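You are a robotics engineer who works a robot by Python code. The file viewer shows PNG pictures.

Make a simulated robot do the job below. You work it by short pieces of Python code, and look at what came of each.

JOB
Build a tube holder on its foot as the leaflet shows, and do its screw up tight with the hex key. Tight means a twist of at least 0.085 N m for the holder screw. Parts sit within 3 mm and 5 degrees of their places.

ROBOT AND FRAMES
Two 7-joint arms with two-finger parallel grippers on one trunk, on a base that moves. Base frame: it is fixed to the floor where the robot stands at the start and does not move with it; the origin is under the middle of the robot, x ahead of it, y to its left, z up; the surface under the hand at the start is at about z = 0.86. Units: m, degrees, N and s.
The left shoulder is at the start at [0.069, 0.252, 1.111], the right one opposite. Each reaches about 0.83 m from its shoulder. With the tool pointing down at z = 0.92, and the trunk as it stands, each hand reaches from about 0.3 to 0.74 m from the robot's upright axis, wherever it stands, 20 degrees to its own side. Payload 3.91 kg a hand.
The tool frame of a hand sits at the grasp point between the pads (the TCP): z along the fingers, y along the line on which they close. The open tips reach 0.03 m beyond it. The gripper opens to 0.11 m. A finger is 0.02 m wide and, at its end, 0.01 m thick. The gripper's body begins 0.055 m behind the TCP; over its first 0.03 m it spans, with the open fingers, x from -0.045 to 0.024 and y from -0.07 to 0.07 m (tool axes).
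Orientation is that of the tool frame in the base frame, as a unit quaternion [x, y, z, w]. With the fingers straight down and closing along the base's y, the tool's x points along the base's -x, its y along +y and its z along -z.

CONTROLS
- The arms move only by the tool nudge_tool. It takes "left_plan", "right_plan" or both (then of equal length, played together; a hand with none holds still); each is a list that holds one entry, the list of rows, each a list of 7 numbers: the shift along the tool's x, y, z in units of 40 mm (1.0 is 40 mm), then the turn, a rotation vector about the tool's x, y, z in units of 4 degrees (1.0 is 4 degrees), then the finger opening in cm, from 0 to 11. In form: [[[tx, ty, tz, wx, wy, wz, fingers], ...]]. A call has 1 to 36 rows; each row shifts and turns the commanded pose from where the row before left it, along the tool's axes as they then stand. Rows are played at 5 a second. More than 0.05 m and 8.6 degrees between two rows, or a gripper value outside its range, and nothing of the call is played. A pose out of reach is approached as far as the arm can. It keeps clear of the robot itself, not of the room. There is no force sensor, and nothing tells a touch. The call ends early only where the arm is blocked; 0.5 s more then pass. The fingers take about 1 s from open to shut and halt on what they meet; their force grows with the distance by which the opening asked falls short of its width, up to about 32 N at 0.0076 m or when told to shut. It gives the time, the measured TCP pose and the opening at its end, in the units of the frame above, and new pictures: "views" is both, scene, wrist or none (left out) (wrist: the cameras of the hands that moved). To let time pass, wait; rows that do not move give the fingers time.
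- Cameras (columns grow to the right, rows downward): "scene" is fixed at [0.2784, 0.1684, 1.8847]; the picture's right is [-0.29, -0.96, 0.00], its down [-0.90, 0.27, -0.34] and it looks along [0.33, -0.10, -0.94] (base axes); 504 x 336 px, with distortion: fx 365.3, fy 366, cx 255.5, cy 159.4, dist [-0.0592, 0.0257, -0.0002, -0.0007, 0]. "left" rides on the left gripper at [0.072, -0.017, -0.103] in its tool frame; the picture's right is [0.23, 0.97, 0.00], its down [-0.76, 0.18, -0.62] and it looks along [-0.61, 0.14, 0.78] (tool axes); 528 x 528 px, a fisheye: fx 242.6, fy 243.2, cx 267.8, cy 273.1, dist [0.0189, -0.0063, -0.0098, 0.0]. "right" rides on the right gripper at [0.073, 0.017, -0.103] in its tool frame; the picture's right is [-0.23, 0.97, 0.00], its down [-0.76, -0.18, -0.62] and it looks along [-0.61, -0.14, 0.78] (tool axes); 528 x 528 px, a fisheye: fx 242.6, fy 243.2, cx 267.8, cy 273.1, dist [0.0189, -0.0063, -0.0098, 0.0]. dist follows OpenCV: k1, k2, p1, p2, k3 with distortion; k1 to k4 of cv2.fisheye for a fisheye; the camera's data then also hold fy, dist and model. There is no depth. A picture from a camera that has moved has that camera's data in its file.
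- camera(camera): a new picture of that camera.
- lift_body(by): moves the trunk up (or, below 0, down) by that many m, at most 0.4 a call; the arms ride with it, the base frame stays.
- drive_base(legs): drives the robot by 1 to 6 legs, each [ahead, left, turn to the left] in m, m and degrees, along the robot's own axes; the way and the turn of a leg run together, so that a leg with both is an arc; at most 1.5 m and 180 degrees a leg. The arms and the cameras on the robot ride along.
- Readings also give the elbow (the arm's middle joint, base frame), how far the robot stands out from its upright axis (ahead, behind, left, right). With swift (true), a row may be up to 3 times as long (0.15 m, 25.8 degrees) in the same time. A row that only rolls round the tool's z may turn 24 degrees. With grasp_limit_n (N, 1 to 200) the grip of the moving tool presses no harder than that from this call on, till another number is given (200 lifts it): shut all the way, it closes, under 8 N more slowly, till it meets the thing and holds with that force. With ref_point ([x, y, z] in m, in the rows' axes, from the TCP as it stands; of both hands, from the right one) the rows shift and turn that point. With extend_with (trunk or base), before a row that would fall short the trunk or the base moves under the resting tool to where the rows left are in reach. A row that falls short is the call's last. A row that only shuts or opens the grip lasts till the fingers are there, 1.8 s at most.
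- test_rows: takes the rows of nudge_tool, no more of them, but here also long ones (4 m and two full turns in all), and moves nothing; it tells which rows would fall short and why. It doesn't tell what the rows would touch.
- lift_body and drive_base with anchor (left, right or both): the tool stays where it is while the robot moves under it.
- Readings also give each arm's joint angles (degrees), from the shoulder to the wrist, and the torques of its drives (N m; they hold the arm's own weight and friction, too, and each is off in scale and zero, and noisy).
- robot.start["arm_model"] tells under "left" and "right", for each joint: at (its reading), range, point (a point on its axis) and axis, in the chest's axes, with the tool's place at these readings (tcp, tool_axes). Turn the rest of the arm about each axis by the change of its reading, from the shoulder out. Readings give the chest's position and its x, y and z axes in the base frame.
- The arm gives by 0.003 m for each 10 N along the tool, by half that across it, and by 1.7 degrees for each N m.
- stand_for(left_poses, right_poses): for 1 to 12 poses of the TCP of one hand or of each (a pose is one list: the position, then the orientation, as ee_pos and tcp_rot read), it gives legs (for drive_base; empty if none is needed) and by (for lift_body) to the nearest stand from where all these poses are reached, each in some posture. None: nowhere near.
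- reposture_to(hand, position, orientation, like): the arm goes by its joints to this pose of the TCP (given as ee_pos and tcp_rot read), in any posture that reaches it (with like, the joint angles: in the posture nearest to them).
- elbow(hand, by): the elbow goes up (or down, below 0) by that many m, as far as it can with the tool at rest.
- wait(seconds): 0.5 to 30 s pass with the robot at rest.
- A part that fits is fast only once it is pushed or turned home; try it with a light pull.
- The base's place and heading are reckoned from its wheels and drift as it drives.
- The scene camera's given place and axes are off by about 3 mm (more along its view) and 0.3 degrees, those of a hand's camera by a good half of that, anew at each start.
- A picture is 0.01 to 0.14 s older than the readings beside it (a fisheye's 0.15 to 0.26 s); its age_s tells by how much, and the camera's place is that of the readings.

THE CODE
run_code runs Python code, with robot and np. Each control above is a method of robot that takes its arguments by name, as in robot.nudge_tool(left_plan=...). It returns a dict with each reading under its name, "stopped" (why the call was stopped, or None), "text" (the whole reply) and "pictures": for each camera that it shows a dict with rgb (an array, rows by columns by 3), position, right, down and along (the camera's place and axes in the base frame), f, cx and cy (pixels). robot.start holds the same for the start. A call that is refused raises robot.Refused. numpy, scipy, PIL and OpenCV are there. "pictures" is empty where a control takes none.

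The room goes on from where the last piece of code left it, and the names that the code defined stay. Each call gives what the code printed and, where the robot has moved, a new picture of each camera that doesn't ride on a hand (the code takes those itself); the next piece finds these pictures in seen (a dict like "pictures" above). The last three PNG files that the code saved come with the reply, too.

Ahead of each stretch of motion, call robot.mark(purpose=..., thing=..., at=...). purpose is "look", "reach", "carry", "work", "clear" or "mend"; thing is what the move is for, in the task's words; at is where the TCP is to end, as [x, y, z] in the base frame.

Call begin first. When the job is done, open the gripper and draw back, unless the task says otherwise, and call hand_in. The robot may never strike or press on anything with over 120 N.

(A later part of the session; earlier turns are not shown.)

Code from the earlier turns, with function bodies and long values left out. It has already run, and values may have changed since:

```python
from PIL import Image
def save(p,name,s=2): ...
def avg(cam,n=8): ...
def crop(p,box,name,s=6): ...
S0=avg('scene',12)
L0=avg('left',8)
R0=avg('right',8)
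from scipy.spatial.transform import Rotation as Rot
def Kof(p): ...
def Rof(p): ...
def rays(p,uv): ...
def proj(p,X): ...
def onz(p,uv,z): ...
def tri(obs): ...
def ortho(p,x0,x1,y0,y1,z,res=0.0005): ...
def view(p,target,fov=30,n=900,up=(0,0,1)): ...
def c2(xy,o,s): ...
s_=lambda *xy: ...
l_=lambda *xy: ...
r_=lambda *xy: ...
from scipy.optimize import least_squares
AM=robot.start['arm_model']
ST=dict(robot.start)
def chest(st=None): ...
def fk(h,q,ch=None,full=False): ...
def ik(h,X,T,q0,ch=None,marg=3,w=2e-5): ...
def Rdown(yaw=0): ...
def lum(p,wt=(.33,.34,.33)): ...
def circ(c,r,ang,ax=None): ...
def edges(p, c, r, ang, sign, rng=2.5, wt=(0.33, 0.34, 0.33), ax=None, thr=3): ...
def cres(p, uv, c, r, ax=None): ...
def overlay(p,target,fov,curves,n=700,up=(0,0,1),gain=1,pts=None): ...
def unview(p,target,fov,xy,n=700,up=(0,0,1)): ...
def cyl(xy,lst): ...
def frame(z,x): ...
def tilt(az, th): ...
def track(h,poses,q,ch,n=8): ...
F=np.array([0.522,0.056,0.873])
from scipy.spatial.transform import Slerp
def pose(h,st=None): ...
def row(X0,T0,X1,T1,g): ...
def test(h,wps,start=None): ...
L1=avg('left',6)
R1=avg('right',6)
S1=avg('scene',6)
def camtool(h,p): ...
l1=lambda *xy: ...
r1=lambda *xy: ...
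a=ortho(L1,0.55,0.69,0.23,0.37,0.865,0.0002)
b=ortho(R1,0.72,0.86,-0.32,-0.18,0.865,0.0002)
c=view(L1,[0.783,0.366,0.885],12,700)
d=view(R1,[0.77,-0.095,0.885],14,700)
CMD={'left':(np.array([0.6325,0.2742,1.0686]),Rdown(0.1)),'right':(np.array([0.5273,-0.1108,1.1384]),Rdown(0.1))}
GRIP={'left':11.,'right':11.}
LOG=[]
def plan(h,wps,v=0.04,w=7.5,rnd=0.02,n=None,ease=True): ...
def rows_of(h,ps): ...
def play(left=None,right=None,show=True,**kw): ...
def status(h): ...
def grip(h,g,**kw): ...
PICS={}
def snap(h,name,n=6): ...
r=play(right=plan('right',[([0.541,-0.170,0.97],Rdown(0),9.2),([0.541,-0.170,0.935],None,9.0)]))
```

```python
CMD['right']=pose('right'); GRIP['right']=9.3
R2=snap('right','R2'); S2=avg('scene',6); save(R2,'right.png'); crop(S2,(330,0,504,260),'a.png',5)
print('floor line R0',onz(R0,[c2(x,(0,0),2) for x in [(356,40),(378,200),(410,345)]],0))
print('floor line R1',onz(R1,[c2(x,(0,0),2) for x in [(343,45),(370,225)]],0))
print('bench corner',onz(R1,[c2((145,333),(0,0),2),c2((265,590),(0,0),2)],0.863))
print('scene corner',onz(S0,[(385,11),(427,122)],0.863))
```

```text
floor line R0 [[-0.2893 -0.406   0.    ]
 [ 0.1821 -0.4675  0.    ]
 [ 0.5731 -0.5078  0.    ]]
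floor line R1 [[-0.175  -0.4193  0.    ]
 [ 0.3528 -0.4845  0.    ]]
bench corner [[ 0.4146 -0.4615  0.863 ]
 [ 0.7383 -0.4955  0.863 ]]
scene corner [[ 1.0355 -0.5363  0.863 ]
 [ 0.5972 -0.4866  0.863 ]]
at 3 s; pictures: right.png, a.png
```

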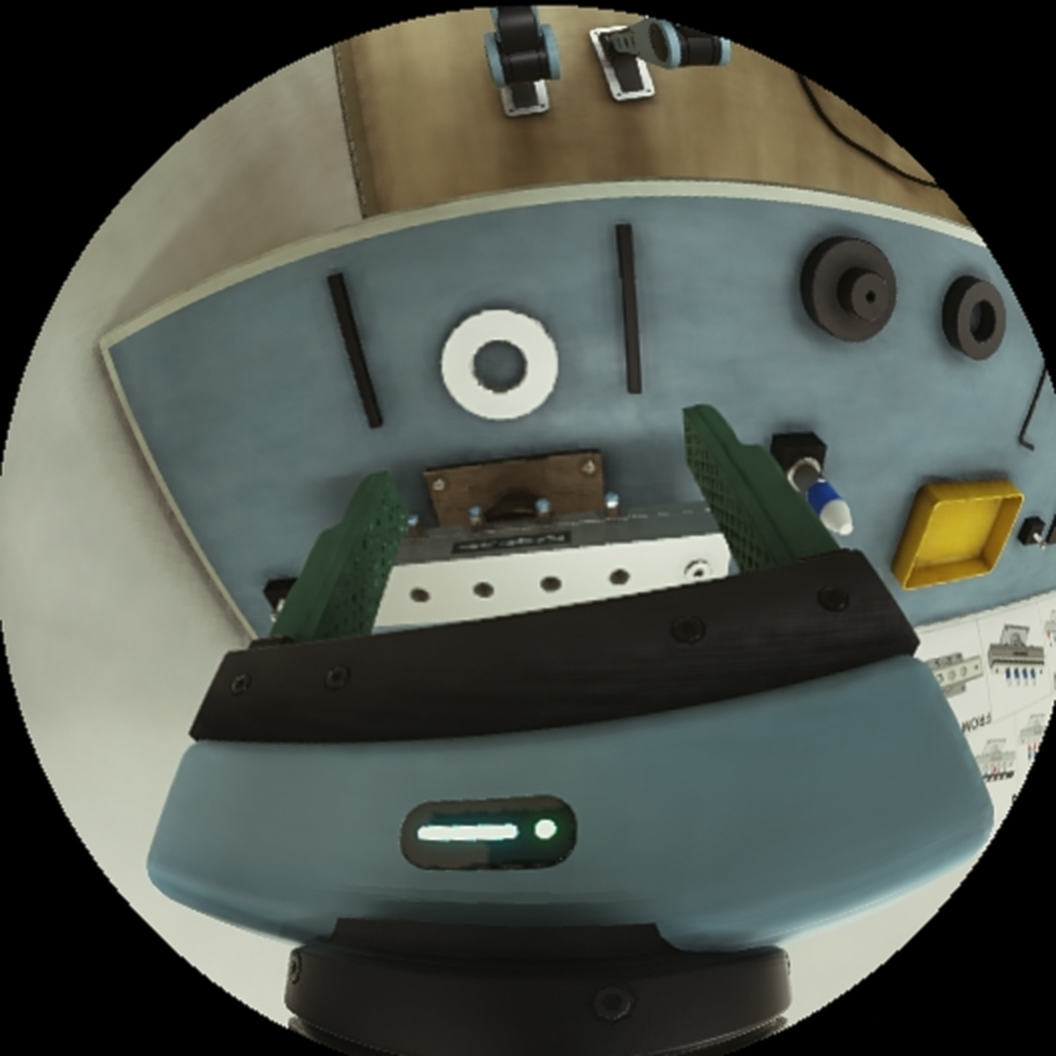

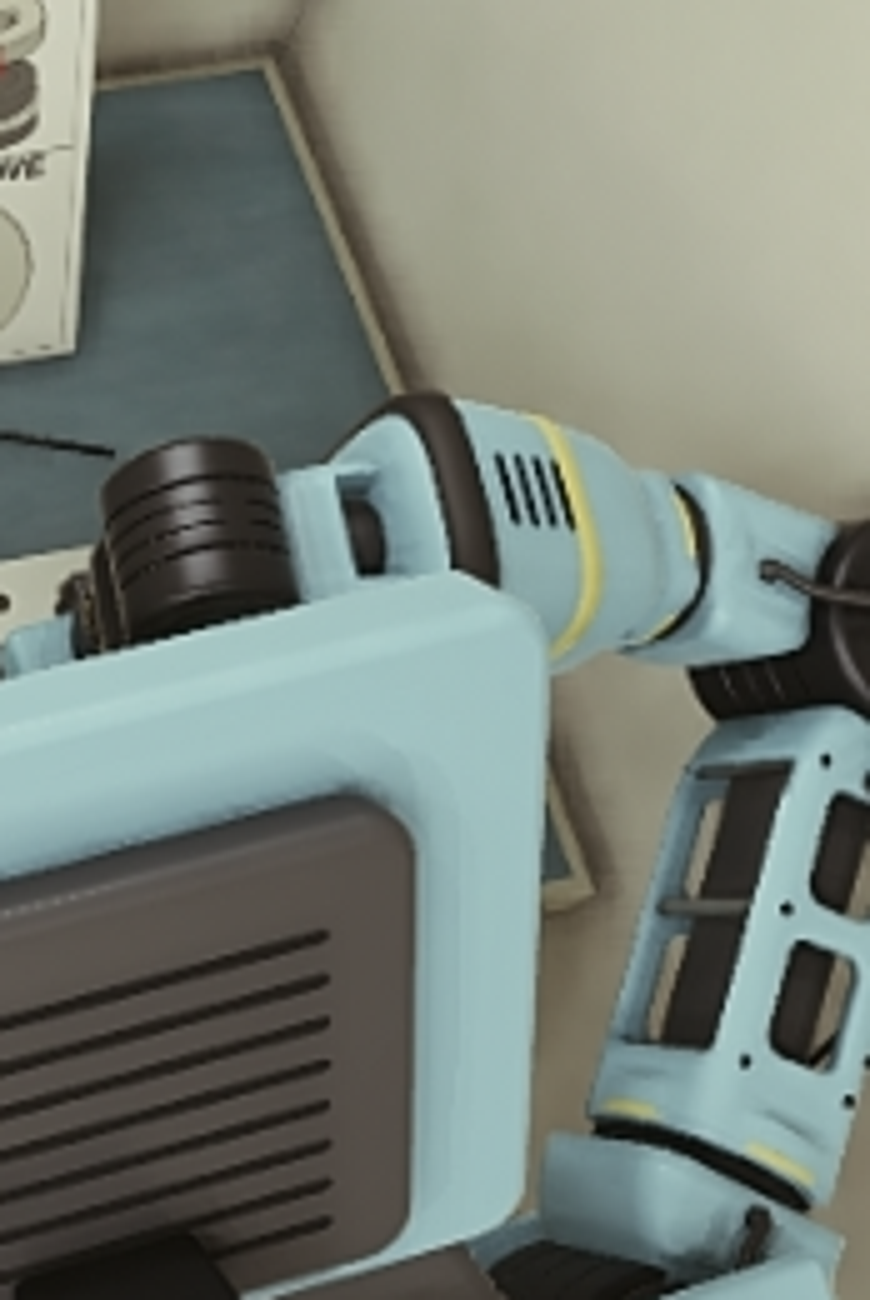

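```python
def wallgap(e): return e[1]-0.065-(-0.447-0.117*e[0])
q0=np.array([131.4,31.4,-65.2,108.7,-68.1,115.2,-95.4]); ch=chest()
q,e=track('right',[pose('right')],q0,ch); print('min-norm',q.round(1),fk('right',q,ch,True)[2][3],'actual',ST['right_joint angles'],ST['right_elbow'])
def ik_el(h,X,T,q0,ez,ch):
    rg=np.array(AM[h]['range'])
    def f(q):
        x,t,pts=fk(h,q,ch,True); return np.r_[x-X,0.2*Rot.from_matrix(t@T.T).as_rotvec(),0.3*(pts[3][2]-ez)]
    s=least_squares(f,np.clip(q0,rg[:,0]+1.1,rg[:,1]-1.1),bounds=(rg[:,0]+1,rg[:,1]-1),x_scale=30); return s.x,np.linalg.norm(s.fun)
for by in [0.08,0.12,0.15,0.18]:
    q,e=ik_el('right',*pose('right'),np.array(ST['right_joint angles']),1.175+by,ch); el=fk('right',q,ch,True)[2][3]; print(by,q.round(0),round(e,4),el,round(wallgap(el),3))
    q,e=track('right',[([0.541,-0.17,0.895],Rdown(0))],q,ch); el=fk('right',q,ch,True)[2][3]; print('   at ring',q.round(0),e,el,round(wallgap(el),3))
```

```text
min-norm [ 124.6   40.6  -72.4  117.9  -75.9  106.7 -100. ] [ 0.456  -0.4257  1.1417] actual [133.4, 42.4, -82.8, 118.0, -72.5, 99.9, -102.2] [0.4442, -0.4354, 1.1749]
0.08 [ 154.   41. -107.  118.  -64.   84. -108.] 0.0 [ 0.4144 -0.4259  1.255 ] 0.005
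   at ring [ 140.   44. -119.  123.  -85.   70. -106.] 0.0 [ 0.4341 -0.4414  1.1858] -0.009
0.12 [ 164.   37. -119.  118.  -58.   76. -113.] 0.0 [ 0.3961 -0.4115  1.295 ] 0.017
   at ring [ 150.   38. -131.  123.  -79.   60. -107.] 0.0 [ 0.4332 -0.4193  1.2316] 0.013
0.15 [ 169.   35. -126.  118.  -55.   72. -116.] 0.0028 [ 0.386  -0.3996  1.3159] 0.028
   at ring [ 154.   35. -137.  123.  -76.   55. -108.] 0.0 [ 0.432  -0.4044  1.2536] 0.028
0.18 [ 169.   34. -126.  118.  -55.   72. -116.] 0.0116 [ 0.387  -0.3972  1.3169] 0.03
   at ring [ 155.   35. -137.  123.  -76.   55. -109.] 0.0 [ 0.4319 -0.4039  1.2543] 0.029
at 3 s; pictures: none, as the robot has not moved
```

```python
cp,cR=chest()
for d in [(0,0.08,0),(0,0.12,0),(-0.01,0.15,0),(-0.02,0.18,0)]:
    ch=(cp+d,cR); print('shift',d)
    for ez in [1.10,1.17,1.22]:
        q,e=ik_el('right',np.array([0.541,-0.17,0.895]),Rdown(0),np.array(ST['right_joint angles']),ez,ch); el=fk('right',q,ch,True)[2][3]; print('  ring',q.round(0),round(e,4),el.round(3),round(wallgap(el),3))
    for h,X,T,q0 in [('right',[0.765,-0.091,0.91],Rdown(0),None),('right',[0.522,0.056,1.0],Rdown(0),None),('left',[0.522,0.056,0.91],Rdown(0),None),('left',[0.775,0.36,0.92],Rdown(0),None),('left',[0.60,0.30,0.89],Rdown(-18),None),('left',F+[0,0.02,0.011],tilt(-105,30),[75,42,-59,113,106,-59,125])]:
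        q,e=ik(h,np.array(X),T,np.array(q0 or ST[h+'_joint angles'],float),ch); print('  ',h,np.round(X,2),q.round(0),round(e*1000,1),fk(h,q,ch,True)[2][3].round(2))
for z in [0,0.5,0.9]: print(z,onz(S0,[(49,260),(50,330),(0,253)],z))
print(onz(L0,[c2(x,(0,0),2) for x in [(830,395),(895,285),(930,180)]],0))
crop(L1,(380,40,528,330),'a.png',4)
```

```text
shift (0, 0.08, 0)
  ring [ 117.   61.  -92.  124.  -93.   87. -117.] 0.0 [ 0.373 -0.428  1.1  ] -0.003
  ring [ 142.   58. -121.  124.  -86.   74. -118.] 0.0 [ 0.378 -0.418  1.17 ] 0.008
  ring [ 155.   51. -138.  124.  -81.   63. -119.] 0.0 [ 0.382 -0.398  1.22 ] 0.029
   right [ 0.76 -0.09  0.91] [ 120.   23.  -94.   61.  -88.   88. -142.] 0.0 [ 0.5  -0.26  1.11]
   right [0.52 0.06 1.  ] [130.  23. -87. 113. -78.  93. -89.] 0.0 [ 0.5  -0.25  1.17]
   left [0.52 0.06 0.91] [ 108.    6.  -80.  102.   81. -101.   94.] 0.0 [0.51 0.36 1.05]
   left [0.78 0.36 0.92] [114.  28. -78.  58.  81. -96.  29.] 0.0 [0.49 0.48 1.08]
   left [0.6  0.3  0.89] [105.  44. -77. 110.  81. -97.  46.] 0.0 [0.44 0.56 1.05]
   left [0.52 0.08 0.88] [ 79.  31. -63. 110.  99. -57. 134.] 0.0 [0.42 0.5  0.92]
shift (0, 0.12, 0)
  ring [ 117.   67.  -91.  123.  -93.   87. -124.] 0.0 [ 0.343 -0.406  1.1  ] 0.016
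  ring [ 146.   63. -126.  123.  -86.   74. -124.] 0.0 [ 0.349 -0.396  1.17 ] 0.027
  ring [ 160.   56. -144.  123.  -81.   63. -126.] 0.0 [ 0.356 -0.377  1.22 ] 0.047
   right [ 0.76 -0.09  0.91] [ 120.   28.  -94.   62.  -88.   88. -146.] 0.0 [ 0.49 -0.24  1.11]
   right [0.52 0.06 1.  ] [130.  30. -86. 117. -78.  94. -91.] 0.0 [ 0.49 -0.25  1.16]
   left [0.52 0.06 0.91] [ 109.   -1.  -81.   95.   80. -100.   94.] 0.0 [0.51 0.36 1.05]
   left [0.78 0.36 0.92] [114.  24. -78.  57.  81. -96.  33.] 0.0 [0.5  0.5  1.08]
   left [0.6  0.3  0.89] [106.  38. -77. 108.  81. -97.  50.] 0.0 [0.46 0.57 1.05]
   left [0.52 0.08 0.88] [ 80.  25. -65. 107.  95. -56. 137.] 0.0 [0.44 0.51 0.92]
shift (-0.01, 0.15, 0)
  ring [ 116.   70.  -91.  119.  -93.   87. -131.] 0.0 [ 0.319 -0.384  1.1  ] 0.036
  ring [ 149.   65. -130.  119.  -85.   73. -131.] 0.0 [ 0.325 -0.374  1.17 ] 0.046
  ring [ 161.   59. -146.  119.  -80.   65. -132.] 0.0022 [ 0.333 -0.357  1.213] 0.064
   right [ 0.76 -0.09  0.91] [ 120.   29.  -94.   58.  -88.   88. -151.] 0.0 [ 0.48 -0.21  1.11]
   right [0.52 0.06 1.  ] [129.  35. -86. 118. -78.  94. -96.] 0.0 [ 0.46 -0.25  1.16]
   left [0.52 0.06 0.91] [110.  -6. -81.  87.  80. -99.  91.] 0.0 [0.5  0.36 1.06]
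   left [0.78 0.36 0.92] [115.  18. -79.  51.  80. -95.  32.] 0.0 [0.5  0.5  1.09]
   left [0.6  0.3  0.89] [106.  32. -78. 104.  80. -97.  52.] 0.0 [0.47 0.58 1.05]
   left [0.52 0.08 0.88] [ 82.  20. -67. 102.  94. -55. 138.] 0.0 [0.44 0.51 0.92]
shift (-0.02, 0.18, 0)
  ring [ 116.   72.  -90.  115.  -92.   87. -137.] 0.0 [ 0.297 -0.359  1.1  ] 0.058
  ring [ 151.   67. -133.  115.  -84.   73. -137.] 0.0 [ 0.305 -0.349  1.17 ] 0.069
  ring [ 161.   62. -146.  115.  -80.   67. -138.] 0.0053 [ 0.312 -0.337  1.203] 0.082
   right [ 0.76 -0.09  0.91] [ 120.   29.  -94.   53.  -87.   88. -156.] 0.0 [ 0.47 -0.19  1.11]
   right [0.52 0.06 1.  ] [ 129.   39.  -86.  118.  -79.   95. -100.] 0.0 [ 0.44 -0.24  1.16]
   left [0.52 0.06 0.91] [111. -11. -82.  79.  80. -98.  88.] 0.0 [0.48 0.36 1.06]
   left [0.78 0.36 0.92] [116.  12. -79.  44.  80. -94.  31.] 0.0 [0.5  0.49 1.09]
   left [0.6  0.3  0.89] [107.  27. -79.  99.  80. -97.  52.] 0.0 [0.47 0.58 1.05]
   left [0.52 0.08 0.88] [ 84.  15. -68.  96.  93. -55. 137.] 0.0 [0.44 0.51 0.92]
0 [[0.7086 1.1341 0.    ]
 [0.3781 1.1663 0.    ]
 [0.8143 1.3779 0.    ]]
0.5 [[0.5945 0.8779 0.5   ]
 [0.3516 0.9015 0.5   ]
 [0.6721 1.057  0.5   ]]
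0.9 [[0.5032 0.6729 0.9   ]
 [0.3305 0.6898 0.9   ]
 [0.5584 0.8003 0.9   ]]
[[ 0.6337  1.129   0.    ]
 [ 0.2523  1.1869  0.    ]
 [-0.1147  1.1928  0.    ]]
at 3 s; pictures: a.png
```

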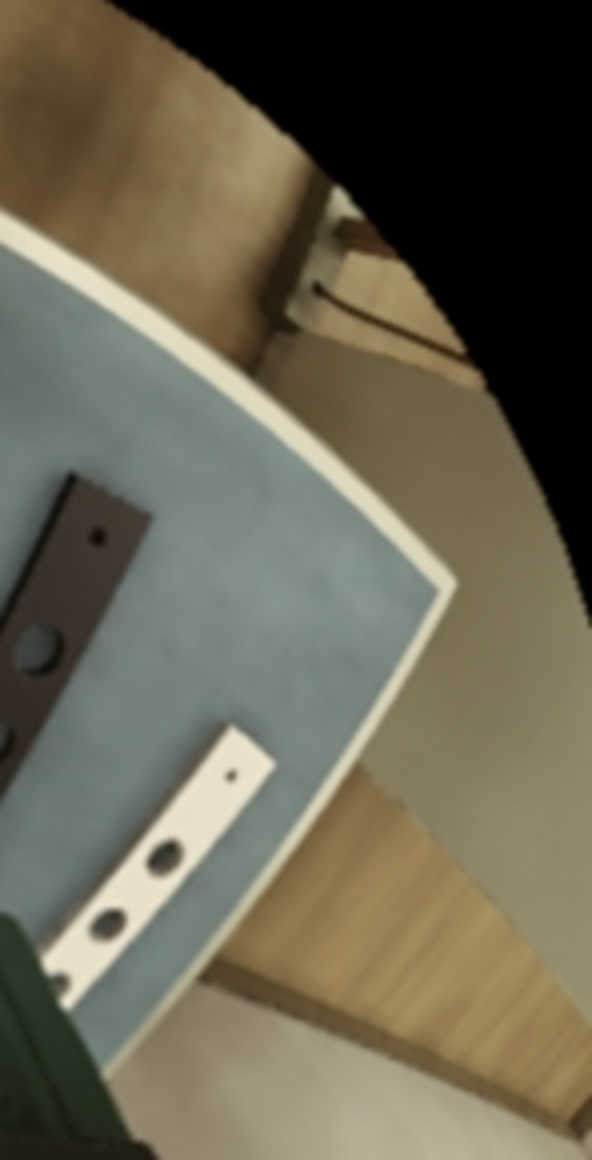

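```python
print('cable',onz(L0,[c2(x,(0,0),2) for x in [(730,45),(708,150),(760,255),(885,332)]],0))
D=np.array([-0.01,0.16,0])
print(test('right',[(np.array(x)-D,Rdown(y)) for x,y in [([0.541,-0.171,0.95],0),([0.541,-0.171,0.895],0),([0.522,0.056,0.96],0),([0.522,0.056,0.90],0),([0.765,-0.091,1.02],-20),([0.765,-0.091,0.90],-20),([0.522,0.056,1.0],60),([0.522,0.056,1.0],-40),([0.522,0.056,1.0],-150),([0.522,0.056,1.0],-240)]]))
print(test('left',[(np.array(x)-D,Rdown(y)) for x,y in [([0.54,0.18,0.95],0),([0.54,0.18,0.895],0),([0.522,0.056,0.96],-20),([0.522,0.056,0.90],-20),([0.775,0.36,1.0],0),([0.775,0.36,0.91],0),([0.60,0.30,0.89],-18)]]+[(F-D+[0,0.1,0.08],tilt(-95,30)),(F-D+[0,0.02,0.011],tilt(-95,30))]))
```

```text
cable [[-0.1505  0.5445  0.    ]
 [ 0.1633  0.5642  0.    ]
 [ 0.3624  0.7669  0.    ]
 [ 0.3912  1.2176  0.    ]]
every row is in reach
left hand would fall short: row 3, 4, 5 (row 3: the arm would meet the other arm; short by 0.071 m and 11.0 degrees; another posture of the arm reaches the last pose; with extend_with the robot looks for a place from which the rows are in reach)
at 3 s; pictures: scene
```

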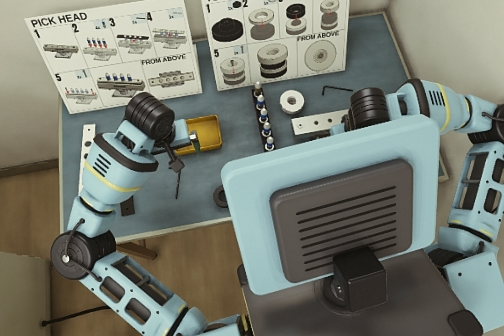

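```python
robot.mark(purpose='mend',thing='room for the right elbow beside the wall',at=[0.524,0.017,1.045])
r=robot.drive_base(legs=[[-0.01,0.16,0]]); print(r['text'])
ST.update({k:v for k,v in r.items() if k!='pictures'})
for h in ['left','right']:
    print(fk(h,ST[h+'_joint angles'])[0]); CMD[h]=pose(h)
L3=snap('left','L3'); R3=snap('right','R3'); save(L3,'left.png'); save(R3,'right.png')
```

```text
clock: 5.3
left_ee_pos: [0.6214, 0.4315, 1.0667]
left_tcp_rot: [-0.002, 1.0, 0.0, 0.0]
left_gripper_width: 0.1099
left_joint angles: [121.6, 43.4, -67.0, 96.2, 94.7, -114.2, 54.2]
left_joint torques: [13.07, -0.33, 9.68, -0.84, 0.08, -0.1, -0.08]
left_elbow: [0.4347, 0.6394, 1.1288]
right_ee_pos: [0.5254, 0.0134, 1.0443]
right_tcp_rot: [-0.003, 1.0, -0.002, -0.002]
right_gripper_width: 0.0931
right_joint angles: [133.4, 42.3, -82.7, 117.9, -72.5, 99.9, -102.2]
right_joint torques: [17.56, -0.11, 10.41, -1.85, 0.18, -0.17, -0.08]
right_elbow: [0.4335, -0.2744, 1.1738]
trunk travel left (down, up): [-0.371, 0.143]
robot x, y, heading: [0.1061, 0.1775, 0.3]
stands out: [0.569, 0.301, 0.537, 0.522]
chest position: [0.159, 0.1778, 1.1149]
chest axes: [[0.8723, 0.0049, -0.489], [-0.0051, 1.0, 0.001], [0.489, 0.0016, 0.8723]]
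[0.623  0.4319 1.066 ]
[0.5256 0.0136 1.0441]
at 5 s; pictures: scene, left.png, right.png
```

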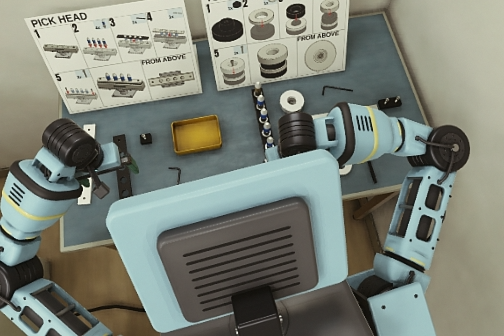

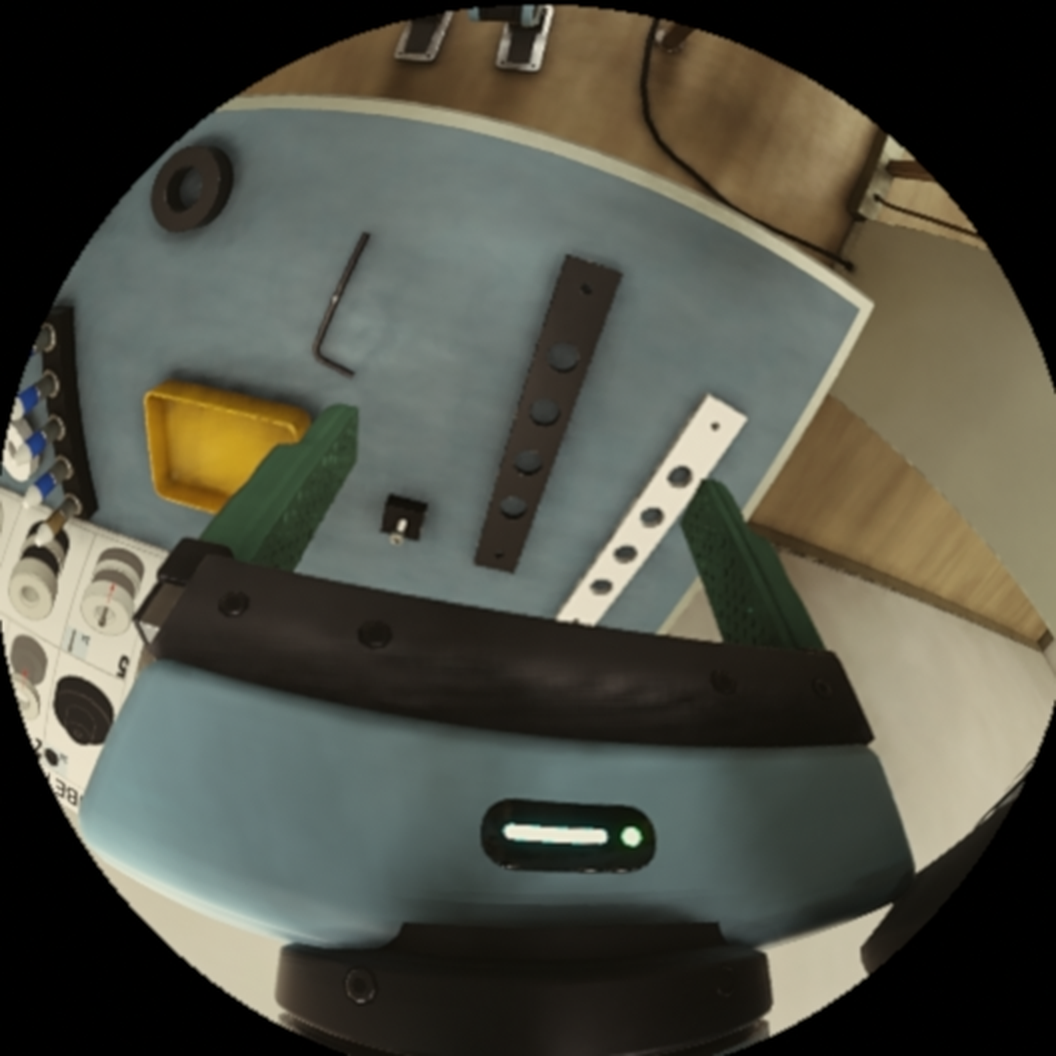

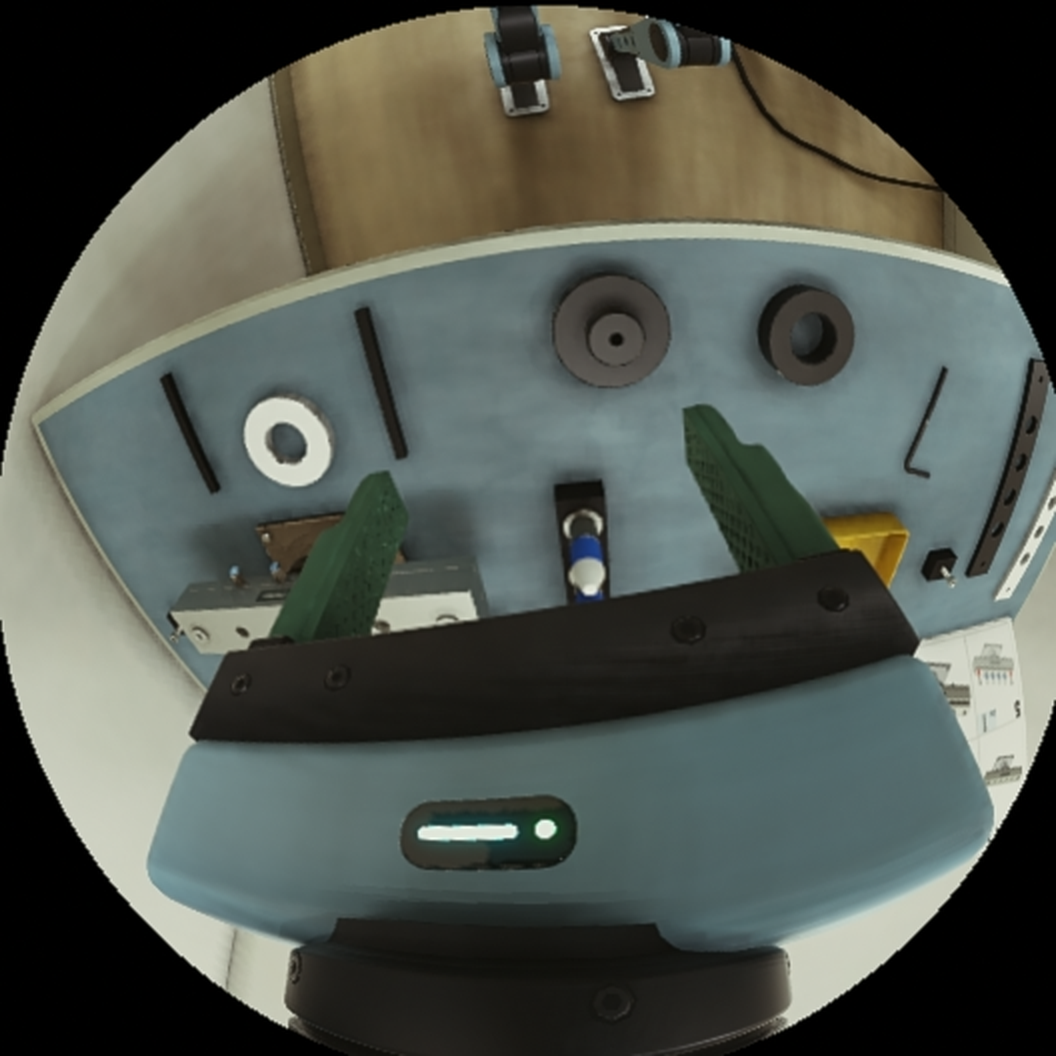

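```python
def Tavg(*Ts): return Rot.from_matrix(np.array(Ts)).mean().as_matrix()
for h in ['left','right']:
    X,T=fk(h,ST[h+'_joint angles']); U,_,Vt=np.linalg.svd(T); CMD[h]=((X+pose(h)[0])/2,Tavg(U@Vt,pose(h)[1]))
print(onz(R3,[c2((287,441),(0,0),2)],0.869),onz(R3,[c2((616,339),(0,0),2)],0.893))
robot.mark(purpose='reach',thing='white ring of the tube holder',at=[0.541,-0.170,0.895])
r=play(right=plan('right',[([0.541,-0.155,0.965],Rdown(0),9.0),([0.541,-0.170,0.925],None,9.0)],v=0.035))
print(ST['right_elbow'],wallgap(ST['right_elbow']))
R4=snap('right','R4'); save(R4,'right.png')
```

```text
[[ 0.5396 -0.1664  0.869 ]] [[0.5218 0.0565 0.893 ]]
right t 7.4 cmd [ 0.541 -0.17   0.925] meas-cmd mm [-1.   1.9 -0.7] deg [-0.11 -0.11 -0.11] w 0.0911 
  q [118.2, 71.4, -87.6, 119.6, -89.7, 91.4, -131.4] tau [13.33, 0.46, 10.7, -0.96, -0.02, -0.09, -0.11] chest [0.1596, 0.1792, 1.1179]
[0.3111, -0.3787, 1.1062] 0.03969870000000003
at 7 s; pictures: scene, right.png
```

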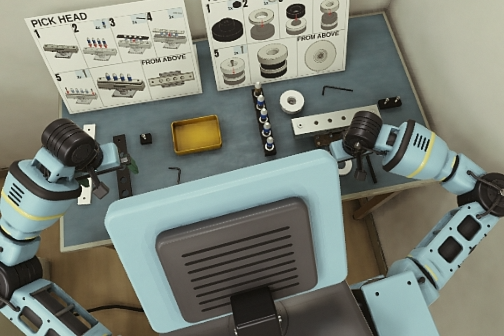

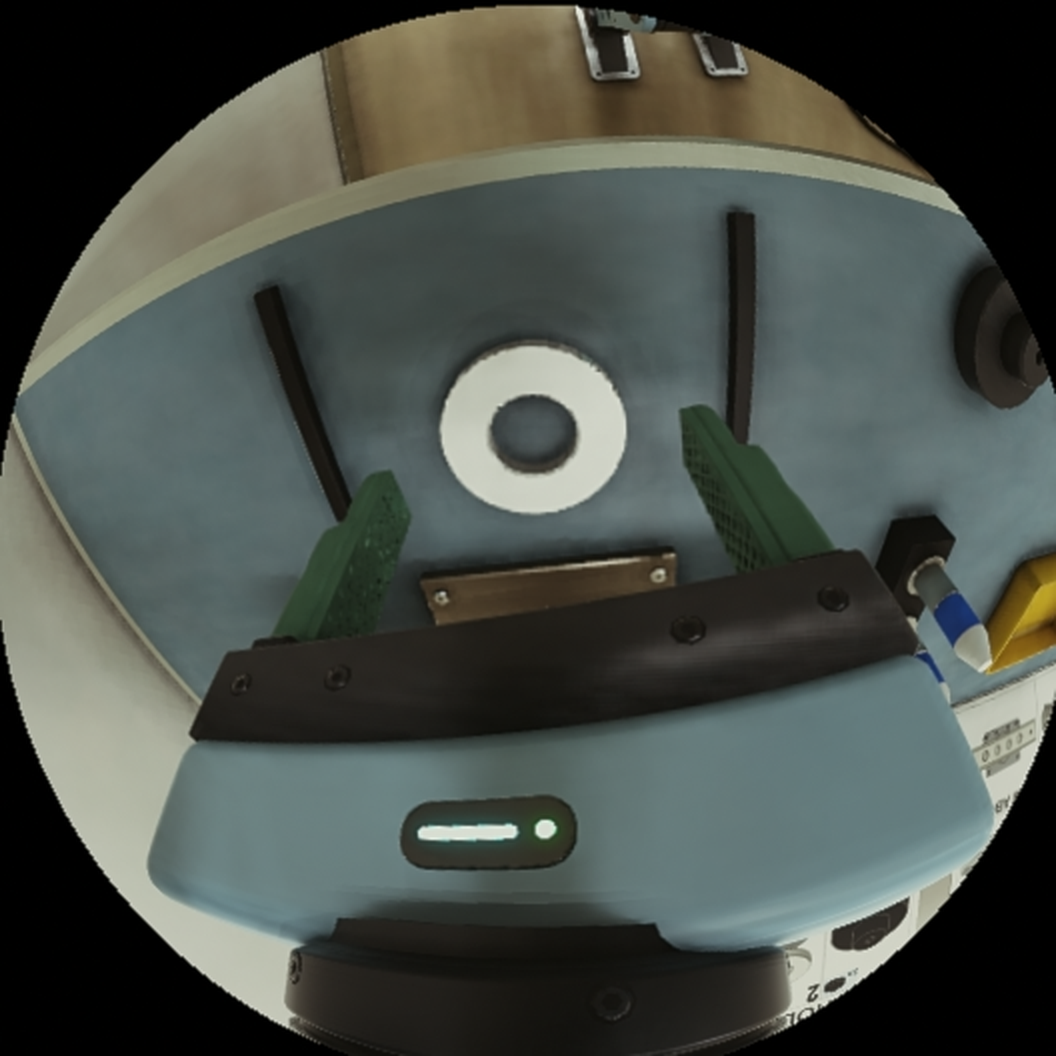

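```python
def nominal(h):
    ps=[p for p in PICS.values() if p['hand']==h]
    t=np.mean([p['meas'][1].T@(p['position']-p['meas'][0]) for p in ps],0); R=Tavg(*[p['meas'][1].T@Rof(p) for p in ps]); return t,R
for h in ['left','right']:
    print(h,nominal(h))
    for k,p in PICS.items():
        if p['hand']==h: print(k,p['meas'][1].T@(p['position']-p['meas'][0]), (fk(h,p['st'][h+'_joint angles'],chest(p['st']))[0]-p['meas'][0]))
def toolcam(p,mount=None):
    t,R=mount or nominal(p['hand']); q=dict(p); q['position']=t; q['right'],q['down'],q['along']=R.T; return q
def fingers(w):
    out=[]
    for s in (1,-1):
        y=s*w/2; zz=np.linspace(-0.03,0.03,13); xx=np.linspace(-.01,.01,9)
        out+= [[0.01,y,z] for z in zz]+[[-0.01,y,z] for z in zz]+[[x,y,0.03] for x in xx]+[[0.01,y+s*d,0.03] for d in np.linspace(0,.01,5)]
    return [np.array(out)]
ims=[]
for p,w in ((R4,0.0911),(L3,0.1099)):
    q=toolcam(p)
    ims.append(np.hstack([overlay(q,[0,s*w/2,0.015],20,fingers(w),700,up=(-1,0,0),gain=1.6) for s in (1,-1)]))
Image.fromarray(np.vstack(ims)).save('a.png')
```

```text
left (array([ 0.0731, -0.0178, -0.1031]), array([[ 0.2277, -0.7605, -0.6081],
       [ 0.9737,  0.1775,  0.1426],
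       [-0.0005, -0.6246,  0.781 ]]))
L0 [ 0.0745 -0.017  -0.1031] [-0.0004  0.0002  0.0023]
L1 [ 0.0724 -0.0187 -0.1023] [ 0.0006  0.0011 -0.0003]
L3 [ 0.0722 -0.0177 -0.1038] [ 0.0016  0.0004 -0.0007]
right (array([ 0.0729,  0.0175, -0.103 ]), array([[-0.2273, -0.7613, -0.6072],
       [ 0.9738, -0.1782, -0.1411],
       [-0.0008, -0.6234,  0.7819]]))
R0 [ 0.0727  0.0178 -0.103 ] [-0.0006 -0.      0.0011]
R1 [ 0.073   0.0184 -0.1028] [-0.0008  0.0015 -0.0003]
R2 [ 0.0724  0.0171 -0.1022] [-0.0002 -0.0023  0.0005]
R3 [ 0.0743  0.0169 -0.1037] [ 0.0002  0.0002 -0.0002]
R4 [ 0.0721  0.0171 -0.1035] [0.0009 0.0001 0.0007]
at 7 s; pictures: a.png
```

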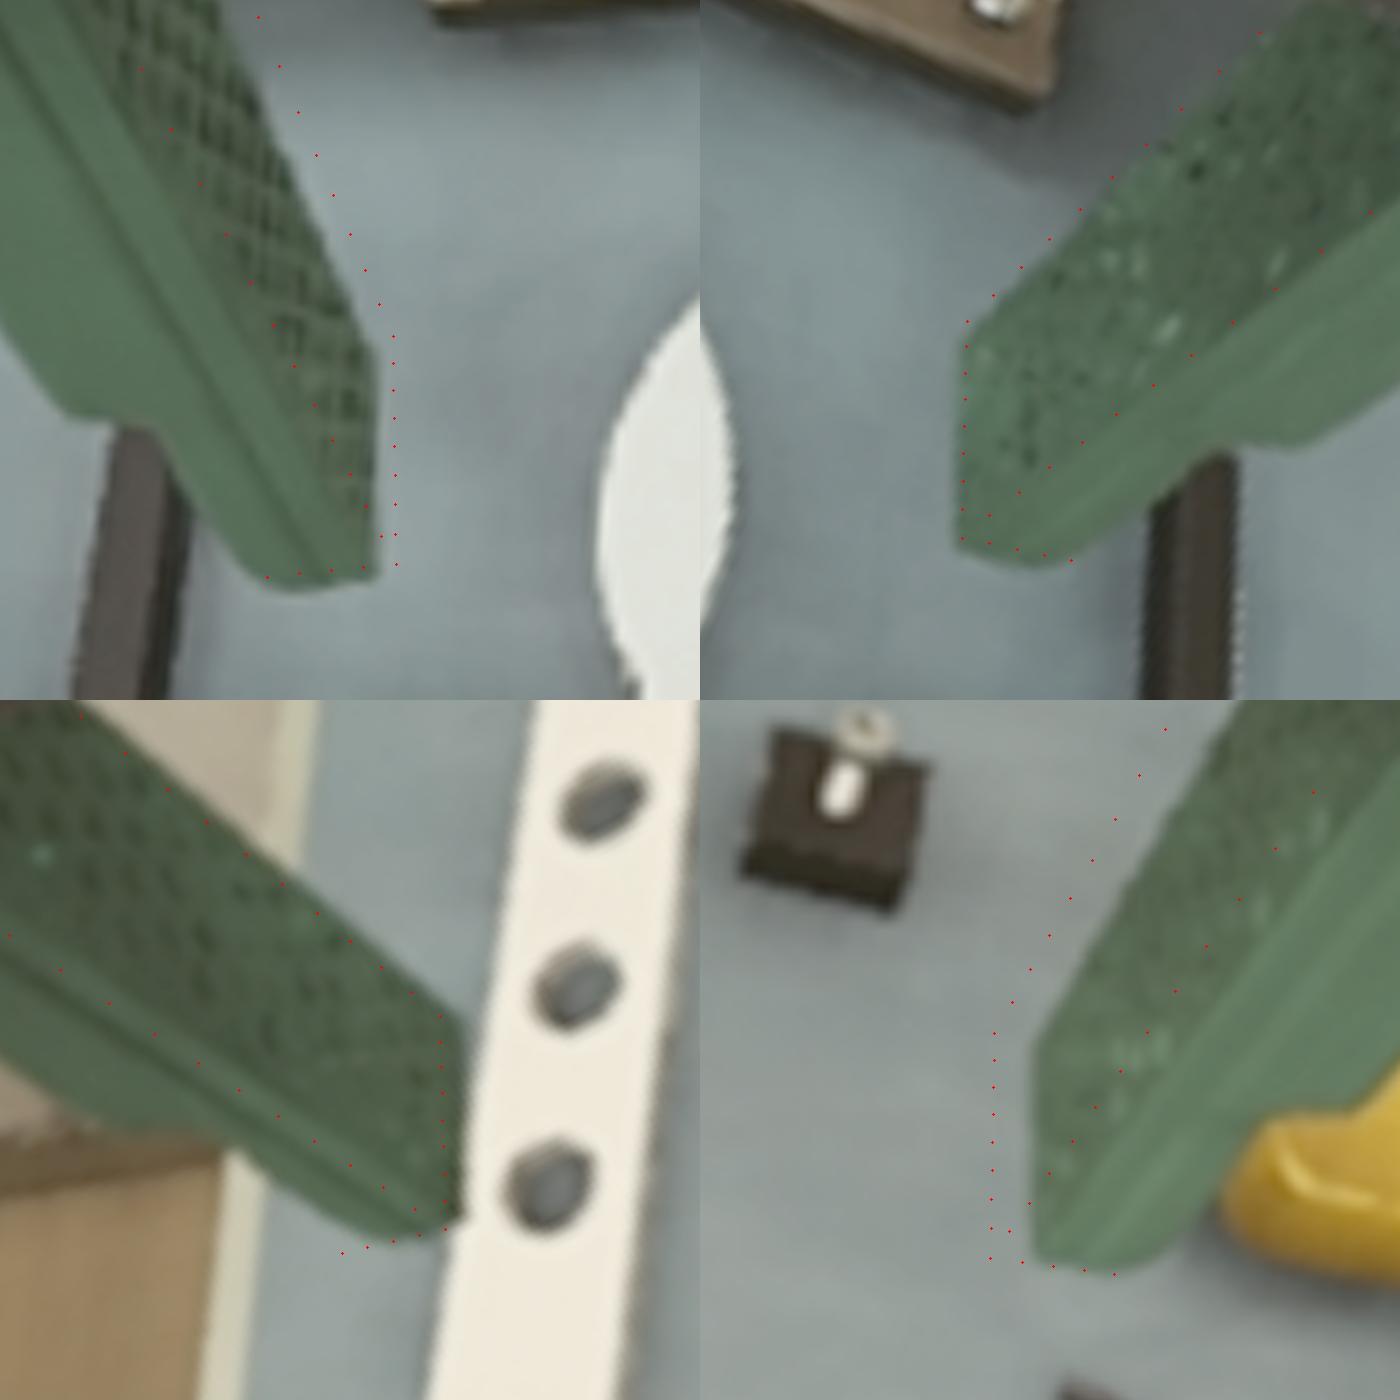

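```python
NOM={h:nominal(h) for h in ['left','right']}
def ortho3(T): U,_,Vt=np.linalg.svd(T); return U@Vt
def toolest(p):
    h=p['hand']; t,R=NOM[h]; Tc=Rof(p)@R.T; Xf,Tf=fk(h,p['st'][h+'_joint angles'],chest(p['st']))
    T=Tavg(Tc,p['meas'][1],ortho3(Tf)); X=(p['position']-T@t+p['meas'][0]+Xf)/3; return X,T
FOBS=[] # (hand, uv, kind, side, w)
for p,w,pts in ((R4,0.0911,{1:[(376,357),(377,577),(218,5)],-1:[(261,345),(254,546),(603,5)]}),(L3,0.1099,{1:[(462,326),(463,518),(92,5)],-1:[(331,347),(334,555),(536,5)]})):
    q=toolcam(p,NOM[p['hand']])
    for s in (1,-1):
        uv=unview(q,[0,s*w/2,0.015],20,pts[s],700,up=(-1,0,0))
        for k in range(3): FOBS.append((p['hand'],uv[k],k,s,w))
STAND={'L0':0,'R0':0,'L1':1,'R1':1,'R2':1}
G0=dict(zt=0.8625,fx=0.522,fy=0.0565,fR=0.0338,fz=0.8755,pz=0.893,pR=0.015,hR=0.0025,bx=0.540,by=0.180,bR=0.0303,br=0.0163,bz=0.879,wx=0.540,wy=-0.168,wR=0.0343,wr=0.016,wz=0.870,hw=0.01,dw=0.,bd=0.,bw=0.)
CIRC={'wo':('wx','wy','wz','wR',-1,'all'),'wi':('wx','wy','wz','wr',1,'all'),'ft':('fx','fy','fz','fR',1,'farside'),'fb':('fx','fy','zt','fR',1,'near'),'fh':('fx','fy','pz','hR',1,'all'),
      'bt':('bx','by','bz','bR',1,'far'),'bb':('bx','by','zt','bR',1,'near')}
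USE={'L0':['ft','fb','fh','bt','bb'],'R0':['wo','wi','fh','bt','bb'],'L1':['ft','fb','fh','bt','bb'],'R1':['wo','wi','ft','fb','fh','bt','bb'],'R2':['wo','wi','ft','fb','fh','bt','bb'],'L3':['bt','bb'],'R3':['wo','wi','ft','fb','fh','bt','bb'],'R4':['wo','wi']}
class BA:
    def __init__(s,G,USE,CIRC):
        s.G=dict(G); s.USE=USE; s.CIRC=CIRC; s.names=list(USE); s.gk=list(G); s.base={k:toolest(PICS[k]) for k in s.names}
        s.x=np.r_[np.zeros(12+6+6*len(s.names)),[G[k]*1000 for k in s.gk]]; s.PT=[]
    def mount(s,h,x=None):
        x=s.x if x is None else x; v=x[:6] if h=='left' else x[6:12]; t,R=NOM[h]
        return t+v[:3]/1000,Rot.from_rotvec(np.radians(v[3:])).as_matrix()@R
    def tool(s,k,x=None):
        x=s.x if x is None else x; i=18+6*s.names.index(k); v=x[i:i+6]; X,T=s.base[k]
        X=X+v[:3]/1000; T=Rot.from_rotvec(np.radians(v[3:])).as_matrix()@T
        if k in STAND:
            d=x[12+3*STAND[k]:15+3*STAND[k]]; Rz=Rot.from_euler('z',d[2],degrees=True).as_matrix(); c=np.array([.1,.1,0]); X=c+Rz@(X-c)+[d[0]/1000,d[1]/1000,0]; T=Rz@T
        return X,T
    def cam(s,k,x=None):
        p=PICS[k]; return camat(p,s.tool(k,x),s.mount(p['hand'],x))
    def g(s,x=None):
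        x=s.x if x is None else x; return dict(zip(s.gk,x[18+6*len(s.names):]/1000))
    def detect(s,rng):
        s.E=[]; g=s.g()
        for k in s.names:
            p=s.cam(k)
            for cn in s.USE[k]:
                cx,cy,cz,cr,sg,arc=s.CIRC[cn]; c=[g[cx],g[cy],g[cz]]; a0=np.degrees(np.arctan2(p['position'][1]-c[1],p['position'][0]-c[0]))
                ang={'all':np.arange(0,360,10.),'near':np.arange(-70,71,7.),'far':np.arange(110,251,7.),'farside':np.r_[np.arange(105,150,5.),np.arange(215,256,5.)]}[arc]+a0
                if cr=='hR': ang=ang[::3]
                uv=edges(p,c,g[cr],ang,sg,rng if cr!='hR' else min(rng,1.8))
                if len(uv): s.E.append((k,cn,uv))
    def res(s,x):
        g=s.g(x); out=[]; cams={k:s.cam(k,x) for k in s.names}
        for k,cn,uv in s.E:
            cx,cy,cz,cr,sg,arc=s.CIRC[cn]; out.append((cres(cams[k],uv,[g[cx],g[cy],g[cz]],g[cr]))/0.6)
        for k,uv,keys in s.PT: out.append((proj(cams[k],[g[a] for a in keys])[0]-uv)/0.4)
        for h,uv,k,sd,w in FOBS:
            q=camat(PICS['L0' if h=='left' else 'R0'],(np.zeros(3),np.eye(3)),s.mount(h,x)); y=sd*(w/2+g['dw'])
            if k<2: out.append((proj(q,[(-1,1)[k]*g['hw'],y,0.03])[0]-uv)/0.3)
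            else:
                a,b=proj(q,[[-g['hw'],y,0.0],[-g['hw'],y,-0.02]]); t=(b-a)/np.linalg.norm(b-a); out.append([(t[0]*(uv-a)[1]-t[1]*(uv-a)[0])/0.5])
        out.append(x[:12]/np.tile([1.8,1.8,2.2,.18,.18,.18],2)); out.append(x[12:18]/np.tile([3,3,.2],2))
        out.append(x[18:18+6*len(s.names)]/np.tile([.5,.5,.5,.06,.06,.06],len(s.names)))
        out.append([(g['hw']-.01)/.0003,g['dw']/.0003]); out.append([(g[k]-s.G[k])/0.02 for k in s.gk])
        return np.concatenate(out)
    def solve(s):
        r=least_squares(s.res,s.x,loss='soft_l1',f_scale=1.5,diff_step=None,max_nfev=15); s.x=r.x; s.sd=np.sqrt(np.diag(np.linalg.inv(r.jac.T@r.jac))); print('cost',r.cost,len(r.fun))
def camat(p,tool,mount):
    X,T=tool; t,R=mount; q=dict(p); q['position']=X+T@t; q['right'],q['down'],q['along']=(T@R).T; return q
import time; t0=time.time()
ba=BA(G0,USE,CIRC)
for rng in (4,2): ba.detect(rng); ba.solve()
print(time.time()-t0); print('mounts',ba.x[:12],'\nsd',ba.sd[:12],'\nstand',ba.x[12:18]); print({k:(round(v*1000,1),round(e,1)) for (k,v),e in zip(ba.g().items(),ba.sd[-len(ba.gk):])})
print(ba.x[18:18+6*len(ba.names)].reshape(-1,6))
for k,cn,uv in ba.E:
    g=ba.g(); cx,cy,cz,cr,sg,arc=CIRC[cn]; r=cres(ba.cam(k),uv,[g[cx],g[cy],g[cz]],g[cr]); print(k,cn,len(uv),r.mean().round(2),r.std().round(2),end=' | ')
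```

```text
cost 141.17485730004492 1019
cost 90.11807510698233 1020
97.91612005233765
mounts [-0.6032  2.7758  1.174   0.0028 -0.0475  0.0522 -1.7575 -1.2297  0.7775
 -0.0462 -0.0633 -0.0295] 
sd [0.5004 0.3686 0.7527 0.113  0.1413 0.0856 0.5233 0.2943 0.8435 0.0878
 0.1094 0.0787] 
stand [ 1.1502 -0.1307  0.0837  1.4008 -1.017   0.0377]
{'zt': (np.float64(859.2), np.float64(1.1)), 'fx': (np.float64(525.9), np.float64(0.6)), 'fy': (np.float64(56.7), np.float64(0.5)), 'fR': (np.float64(34.0), np.float64(0.1)), 'fz': (np.float64(874.0), np.float64(1.2)), 'pz': (np.float64(889.7), np.float64(1.1)), 'pR': (np.float64(15.0), np.float64(20.0)), 'hR': (np.float64(3.4), np.float64(0.1)), 'bx': (np.float64(544.3), np.float64(0.7)), 'by': (np.float64(181.7), np.float64(0.5)), 'bR': (np.float64(31.7), np.float64(0.1)), 'br': (np.float64(16.3), np.float64(20.0)), 'bz': (np.float64(875.6), np.float64(1.2)), 'wx': (np.float64(545.7), np.float64(0.7)), 'wy': (np.float64(-171.0), np.float64(0.5)), 'wR': (np.float64(34.8), np.float64(0.1)), 'wr': (np.float64(16.5), np.float64(0.1)), 'wz': (np.float64(863.5), np.float64(1.2)), 'hw': (np.float64(9.3), np.float64(0.1)), 'dw': (np.float64(0.2), np.float64(0.3)), 'bd': (np.float64(0.0), np.float64(20.0)), 'bw': (np.float64(0.0), np.float64(20.0))}
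[[ 0.0097  0.0135  0.0444 -0.0189  0.0004  0.0223]
 [ 0.0213 -0.0172 -0.2263  0.0023  0.0088 -0.0156]
 [ 0.0601  0.2969 -0.1773  0.035  -0.0093 -0.0003]
 [ 0.1541 -0.0675 -0.4257 -0.0047 -0.0088 -0.0004]
 [-0.1787 -0.2492 -0.0414 -0.002   0.0121  0.0055]
 [-0.1715 -0.0775  0.3113 -0.0254  0.0154 -0.009 ]
 [ 0.346   0.3916 -0.0587  0.0315 -0.0178 -0.0076]
 [-0.2344 -0.2511  0.774  -0.0073  0.0021 -0.0005]]
L0 ft 18 0.2 0.14 | L0 fb 21 0.15 0.15 | L0 fh 12 0.26 0.23 | L0 bt 21 -0.21 0.36 | L0 bb 21 -0.06 0.13 | R0 wo 36 -0.12 0.37 | R0 wi 36 0.1 0.25 | R0 fh 12 0.03 0.14 | R0 bt 21 -0.06 0.13 | R0 bb 21 -0.07 0.14 | L1 ft 9 -0.03 0.14 | L1 fb 21 0.17 0.13 | L1 fh 12 0.27 0.18 | L1 bt 21 0.11 0.22 | L1 bb 21 0.04 0.15 | R1 wo 36 -0.1 0.24 | R1 wi 36 0.03 0.27 | R1 ft 18 -0.03 0.16 | R1 fb 21 0.02 0.12 | R1 fh 12 -0.06 0.12 | R1 bt 21 -0.0 0.11 | R1 bb 21 -0.01 0.1 | R2 wo 36 -0.14 0.2 | R2 wi 36 -0.01 0.24 | R2 ft 18 0.02 0.14 | R2 fb 21 -0.03 0.09 | R2 fh 12 -0.07 0.13 | R2 bt 21 -0.15 0.14 | R2 bb 21 -0.17 0.18 | L3 bt 21 0.13 0.13 | L3 bb 21 0.1 0.13 | R3 wo 36 0.08 0.17 | R3 wi 36 0.03 0.3 | R3 ft 18 -0.36 0.3 | R3 fb 19 -0.13 0.41 | R3 fh 12 -0.29 0.11 | R3 bt 21 0.11 0.1 | R3 bb 21 0.04 0.18 | R4 wo 36 0.13 0.31 | R4 wi 36 -0.07 0.33 |
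at 7 s; pictures: none, as the robot has not moved
```

```python
MOUNT={h:ba.mount(h) for h in ['left','right']}; G=ba.g()
X4,T4=ba.tool('R4'); print(X4,CMD['right'][0],np.degrees(Rot.from_matrix(T4@CMD['right'][1].T).as_rotvec()))
wr=cyl((G['wx'],G['wy']),[(G['wR'],.8592),(G['wR'],G['wz']),(G['wr'],G['wz']),(G['wr'],.8592)])
c=[G['wx'],G['wy'],0.863]
foot=cyl((G['fx'],G['fy']),[(G['fR'],G['zt']),(G['fR'],G['fz']),(.0152,G['fz']),(.0152,G['pz']),(.003,G['pz'])])
a=np.hstack([overlay(ba.cam('R4'),c,26,wr),overlay(ba.cam('R3'),c,14,wr)])
b=np.hstack([overlay(ba.cam('R2'),[G['fx'],G['fy'],.875],14,foot,gain=1.8),overlay(ba.cam('R3'),[G['fx'],G['fy'],.875],17,foot,gain=1.8)])
Image.fromarray(np.vstack([a,b])).save('a.png')
```

```text
[ 0.5403 -0.1684  0.9255] [ 0.541 -0.17   0.925] [-0.0972 -0.1252 -0.1021]
at 7 s; pictures: a.png
```

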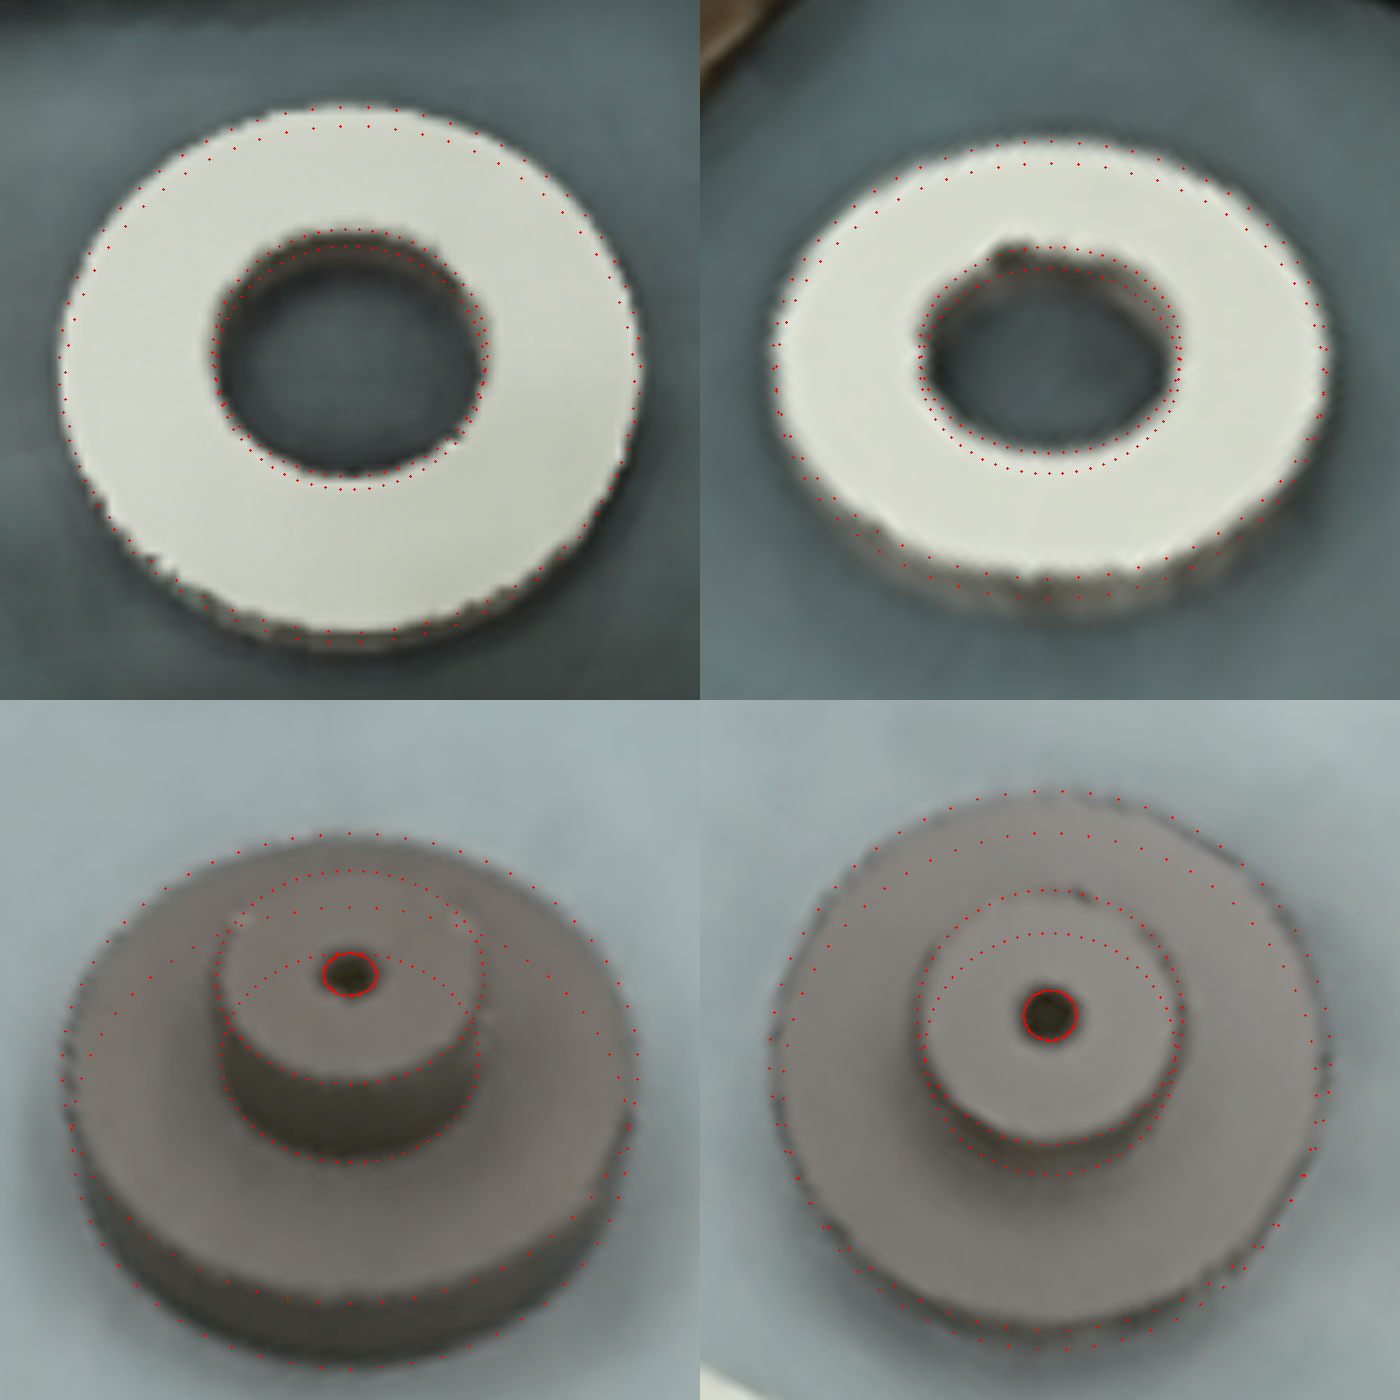

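```python
CMD['right']=(X4.copy(),Tavg(T4,CMD['right'][1]))
robot.mark(purpose='reach',thing='white ring of the tube holder',at=[0.5455,-0.171,0.890])
tgt=[0.5455,-0.171,0.890]
ps=plan('right',[([0.5455,-0.171,0.905],Rdown(0),8.6),(tgt,None,8.2)],v=0.02,rnd=0.005)
ps.append((ps[-1][0],ps[-1][1],0.0))
r=play(right=ps,grasp_limit_n=25)
R5=snap('right','R5'); save(R5,'right.png')
```

```text
right t 9.4 cmd [ 0.5455 -0.171   0.89  ] meas-cmd mm [-1.1 -0.7 -0.7] deg [-0.11 -0.11 -0.11] w 0.0681 
  q [114.1, 70.9, -89.1, 117.9, -93.4, 87.3, -132.5] tau [14.76, 1.2, 11.21, 0.22, 0.12, 0.03, -0.02] chest [0.1596, 0.1793, 1.1179]
at 9 s; pictures: scene, right.png
```

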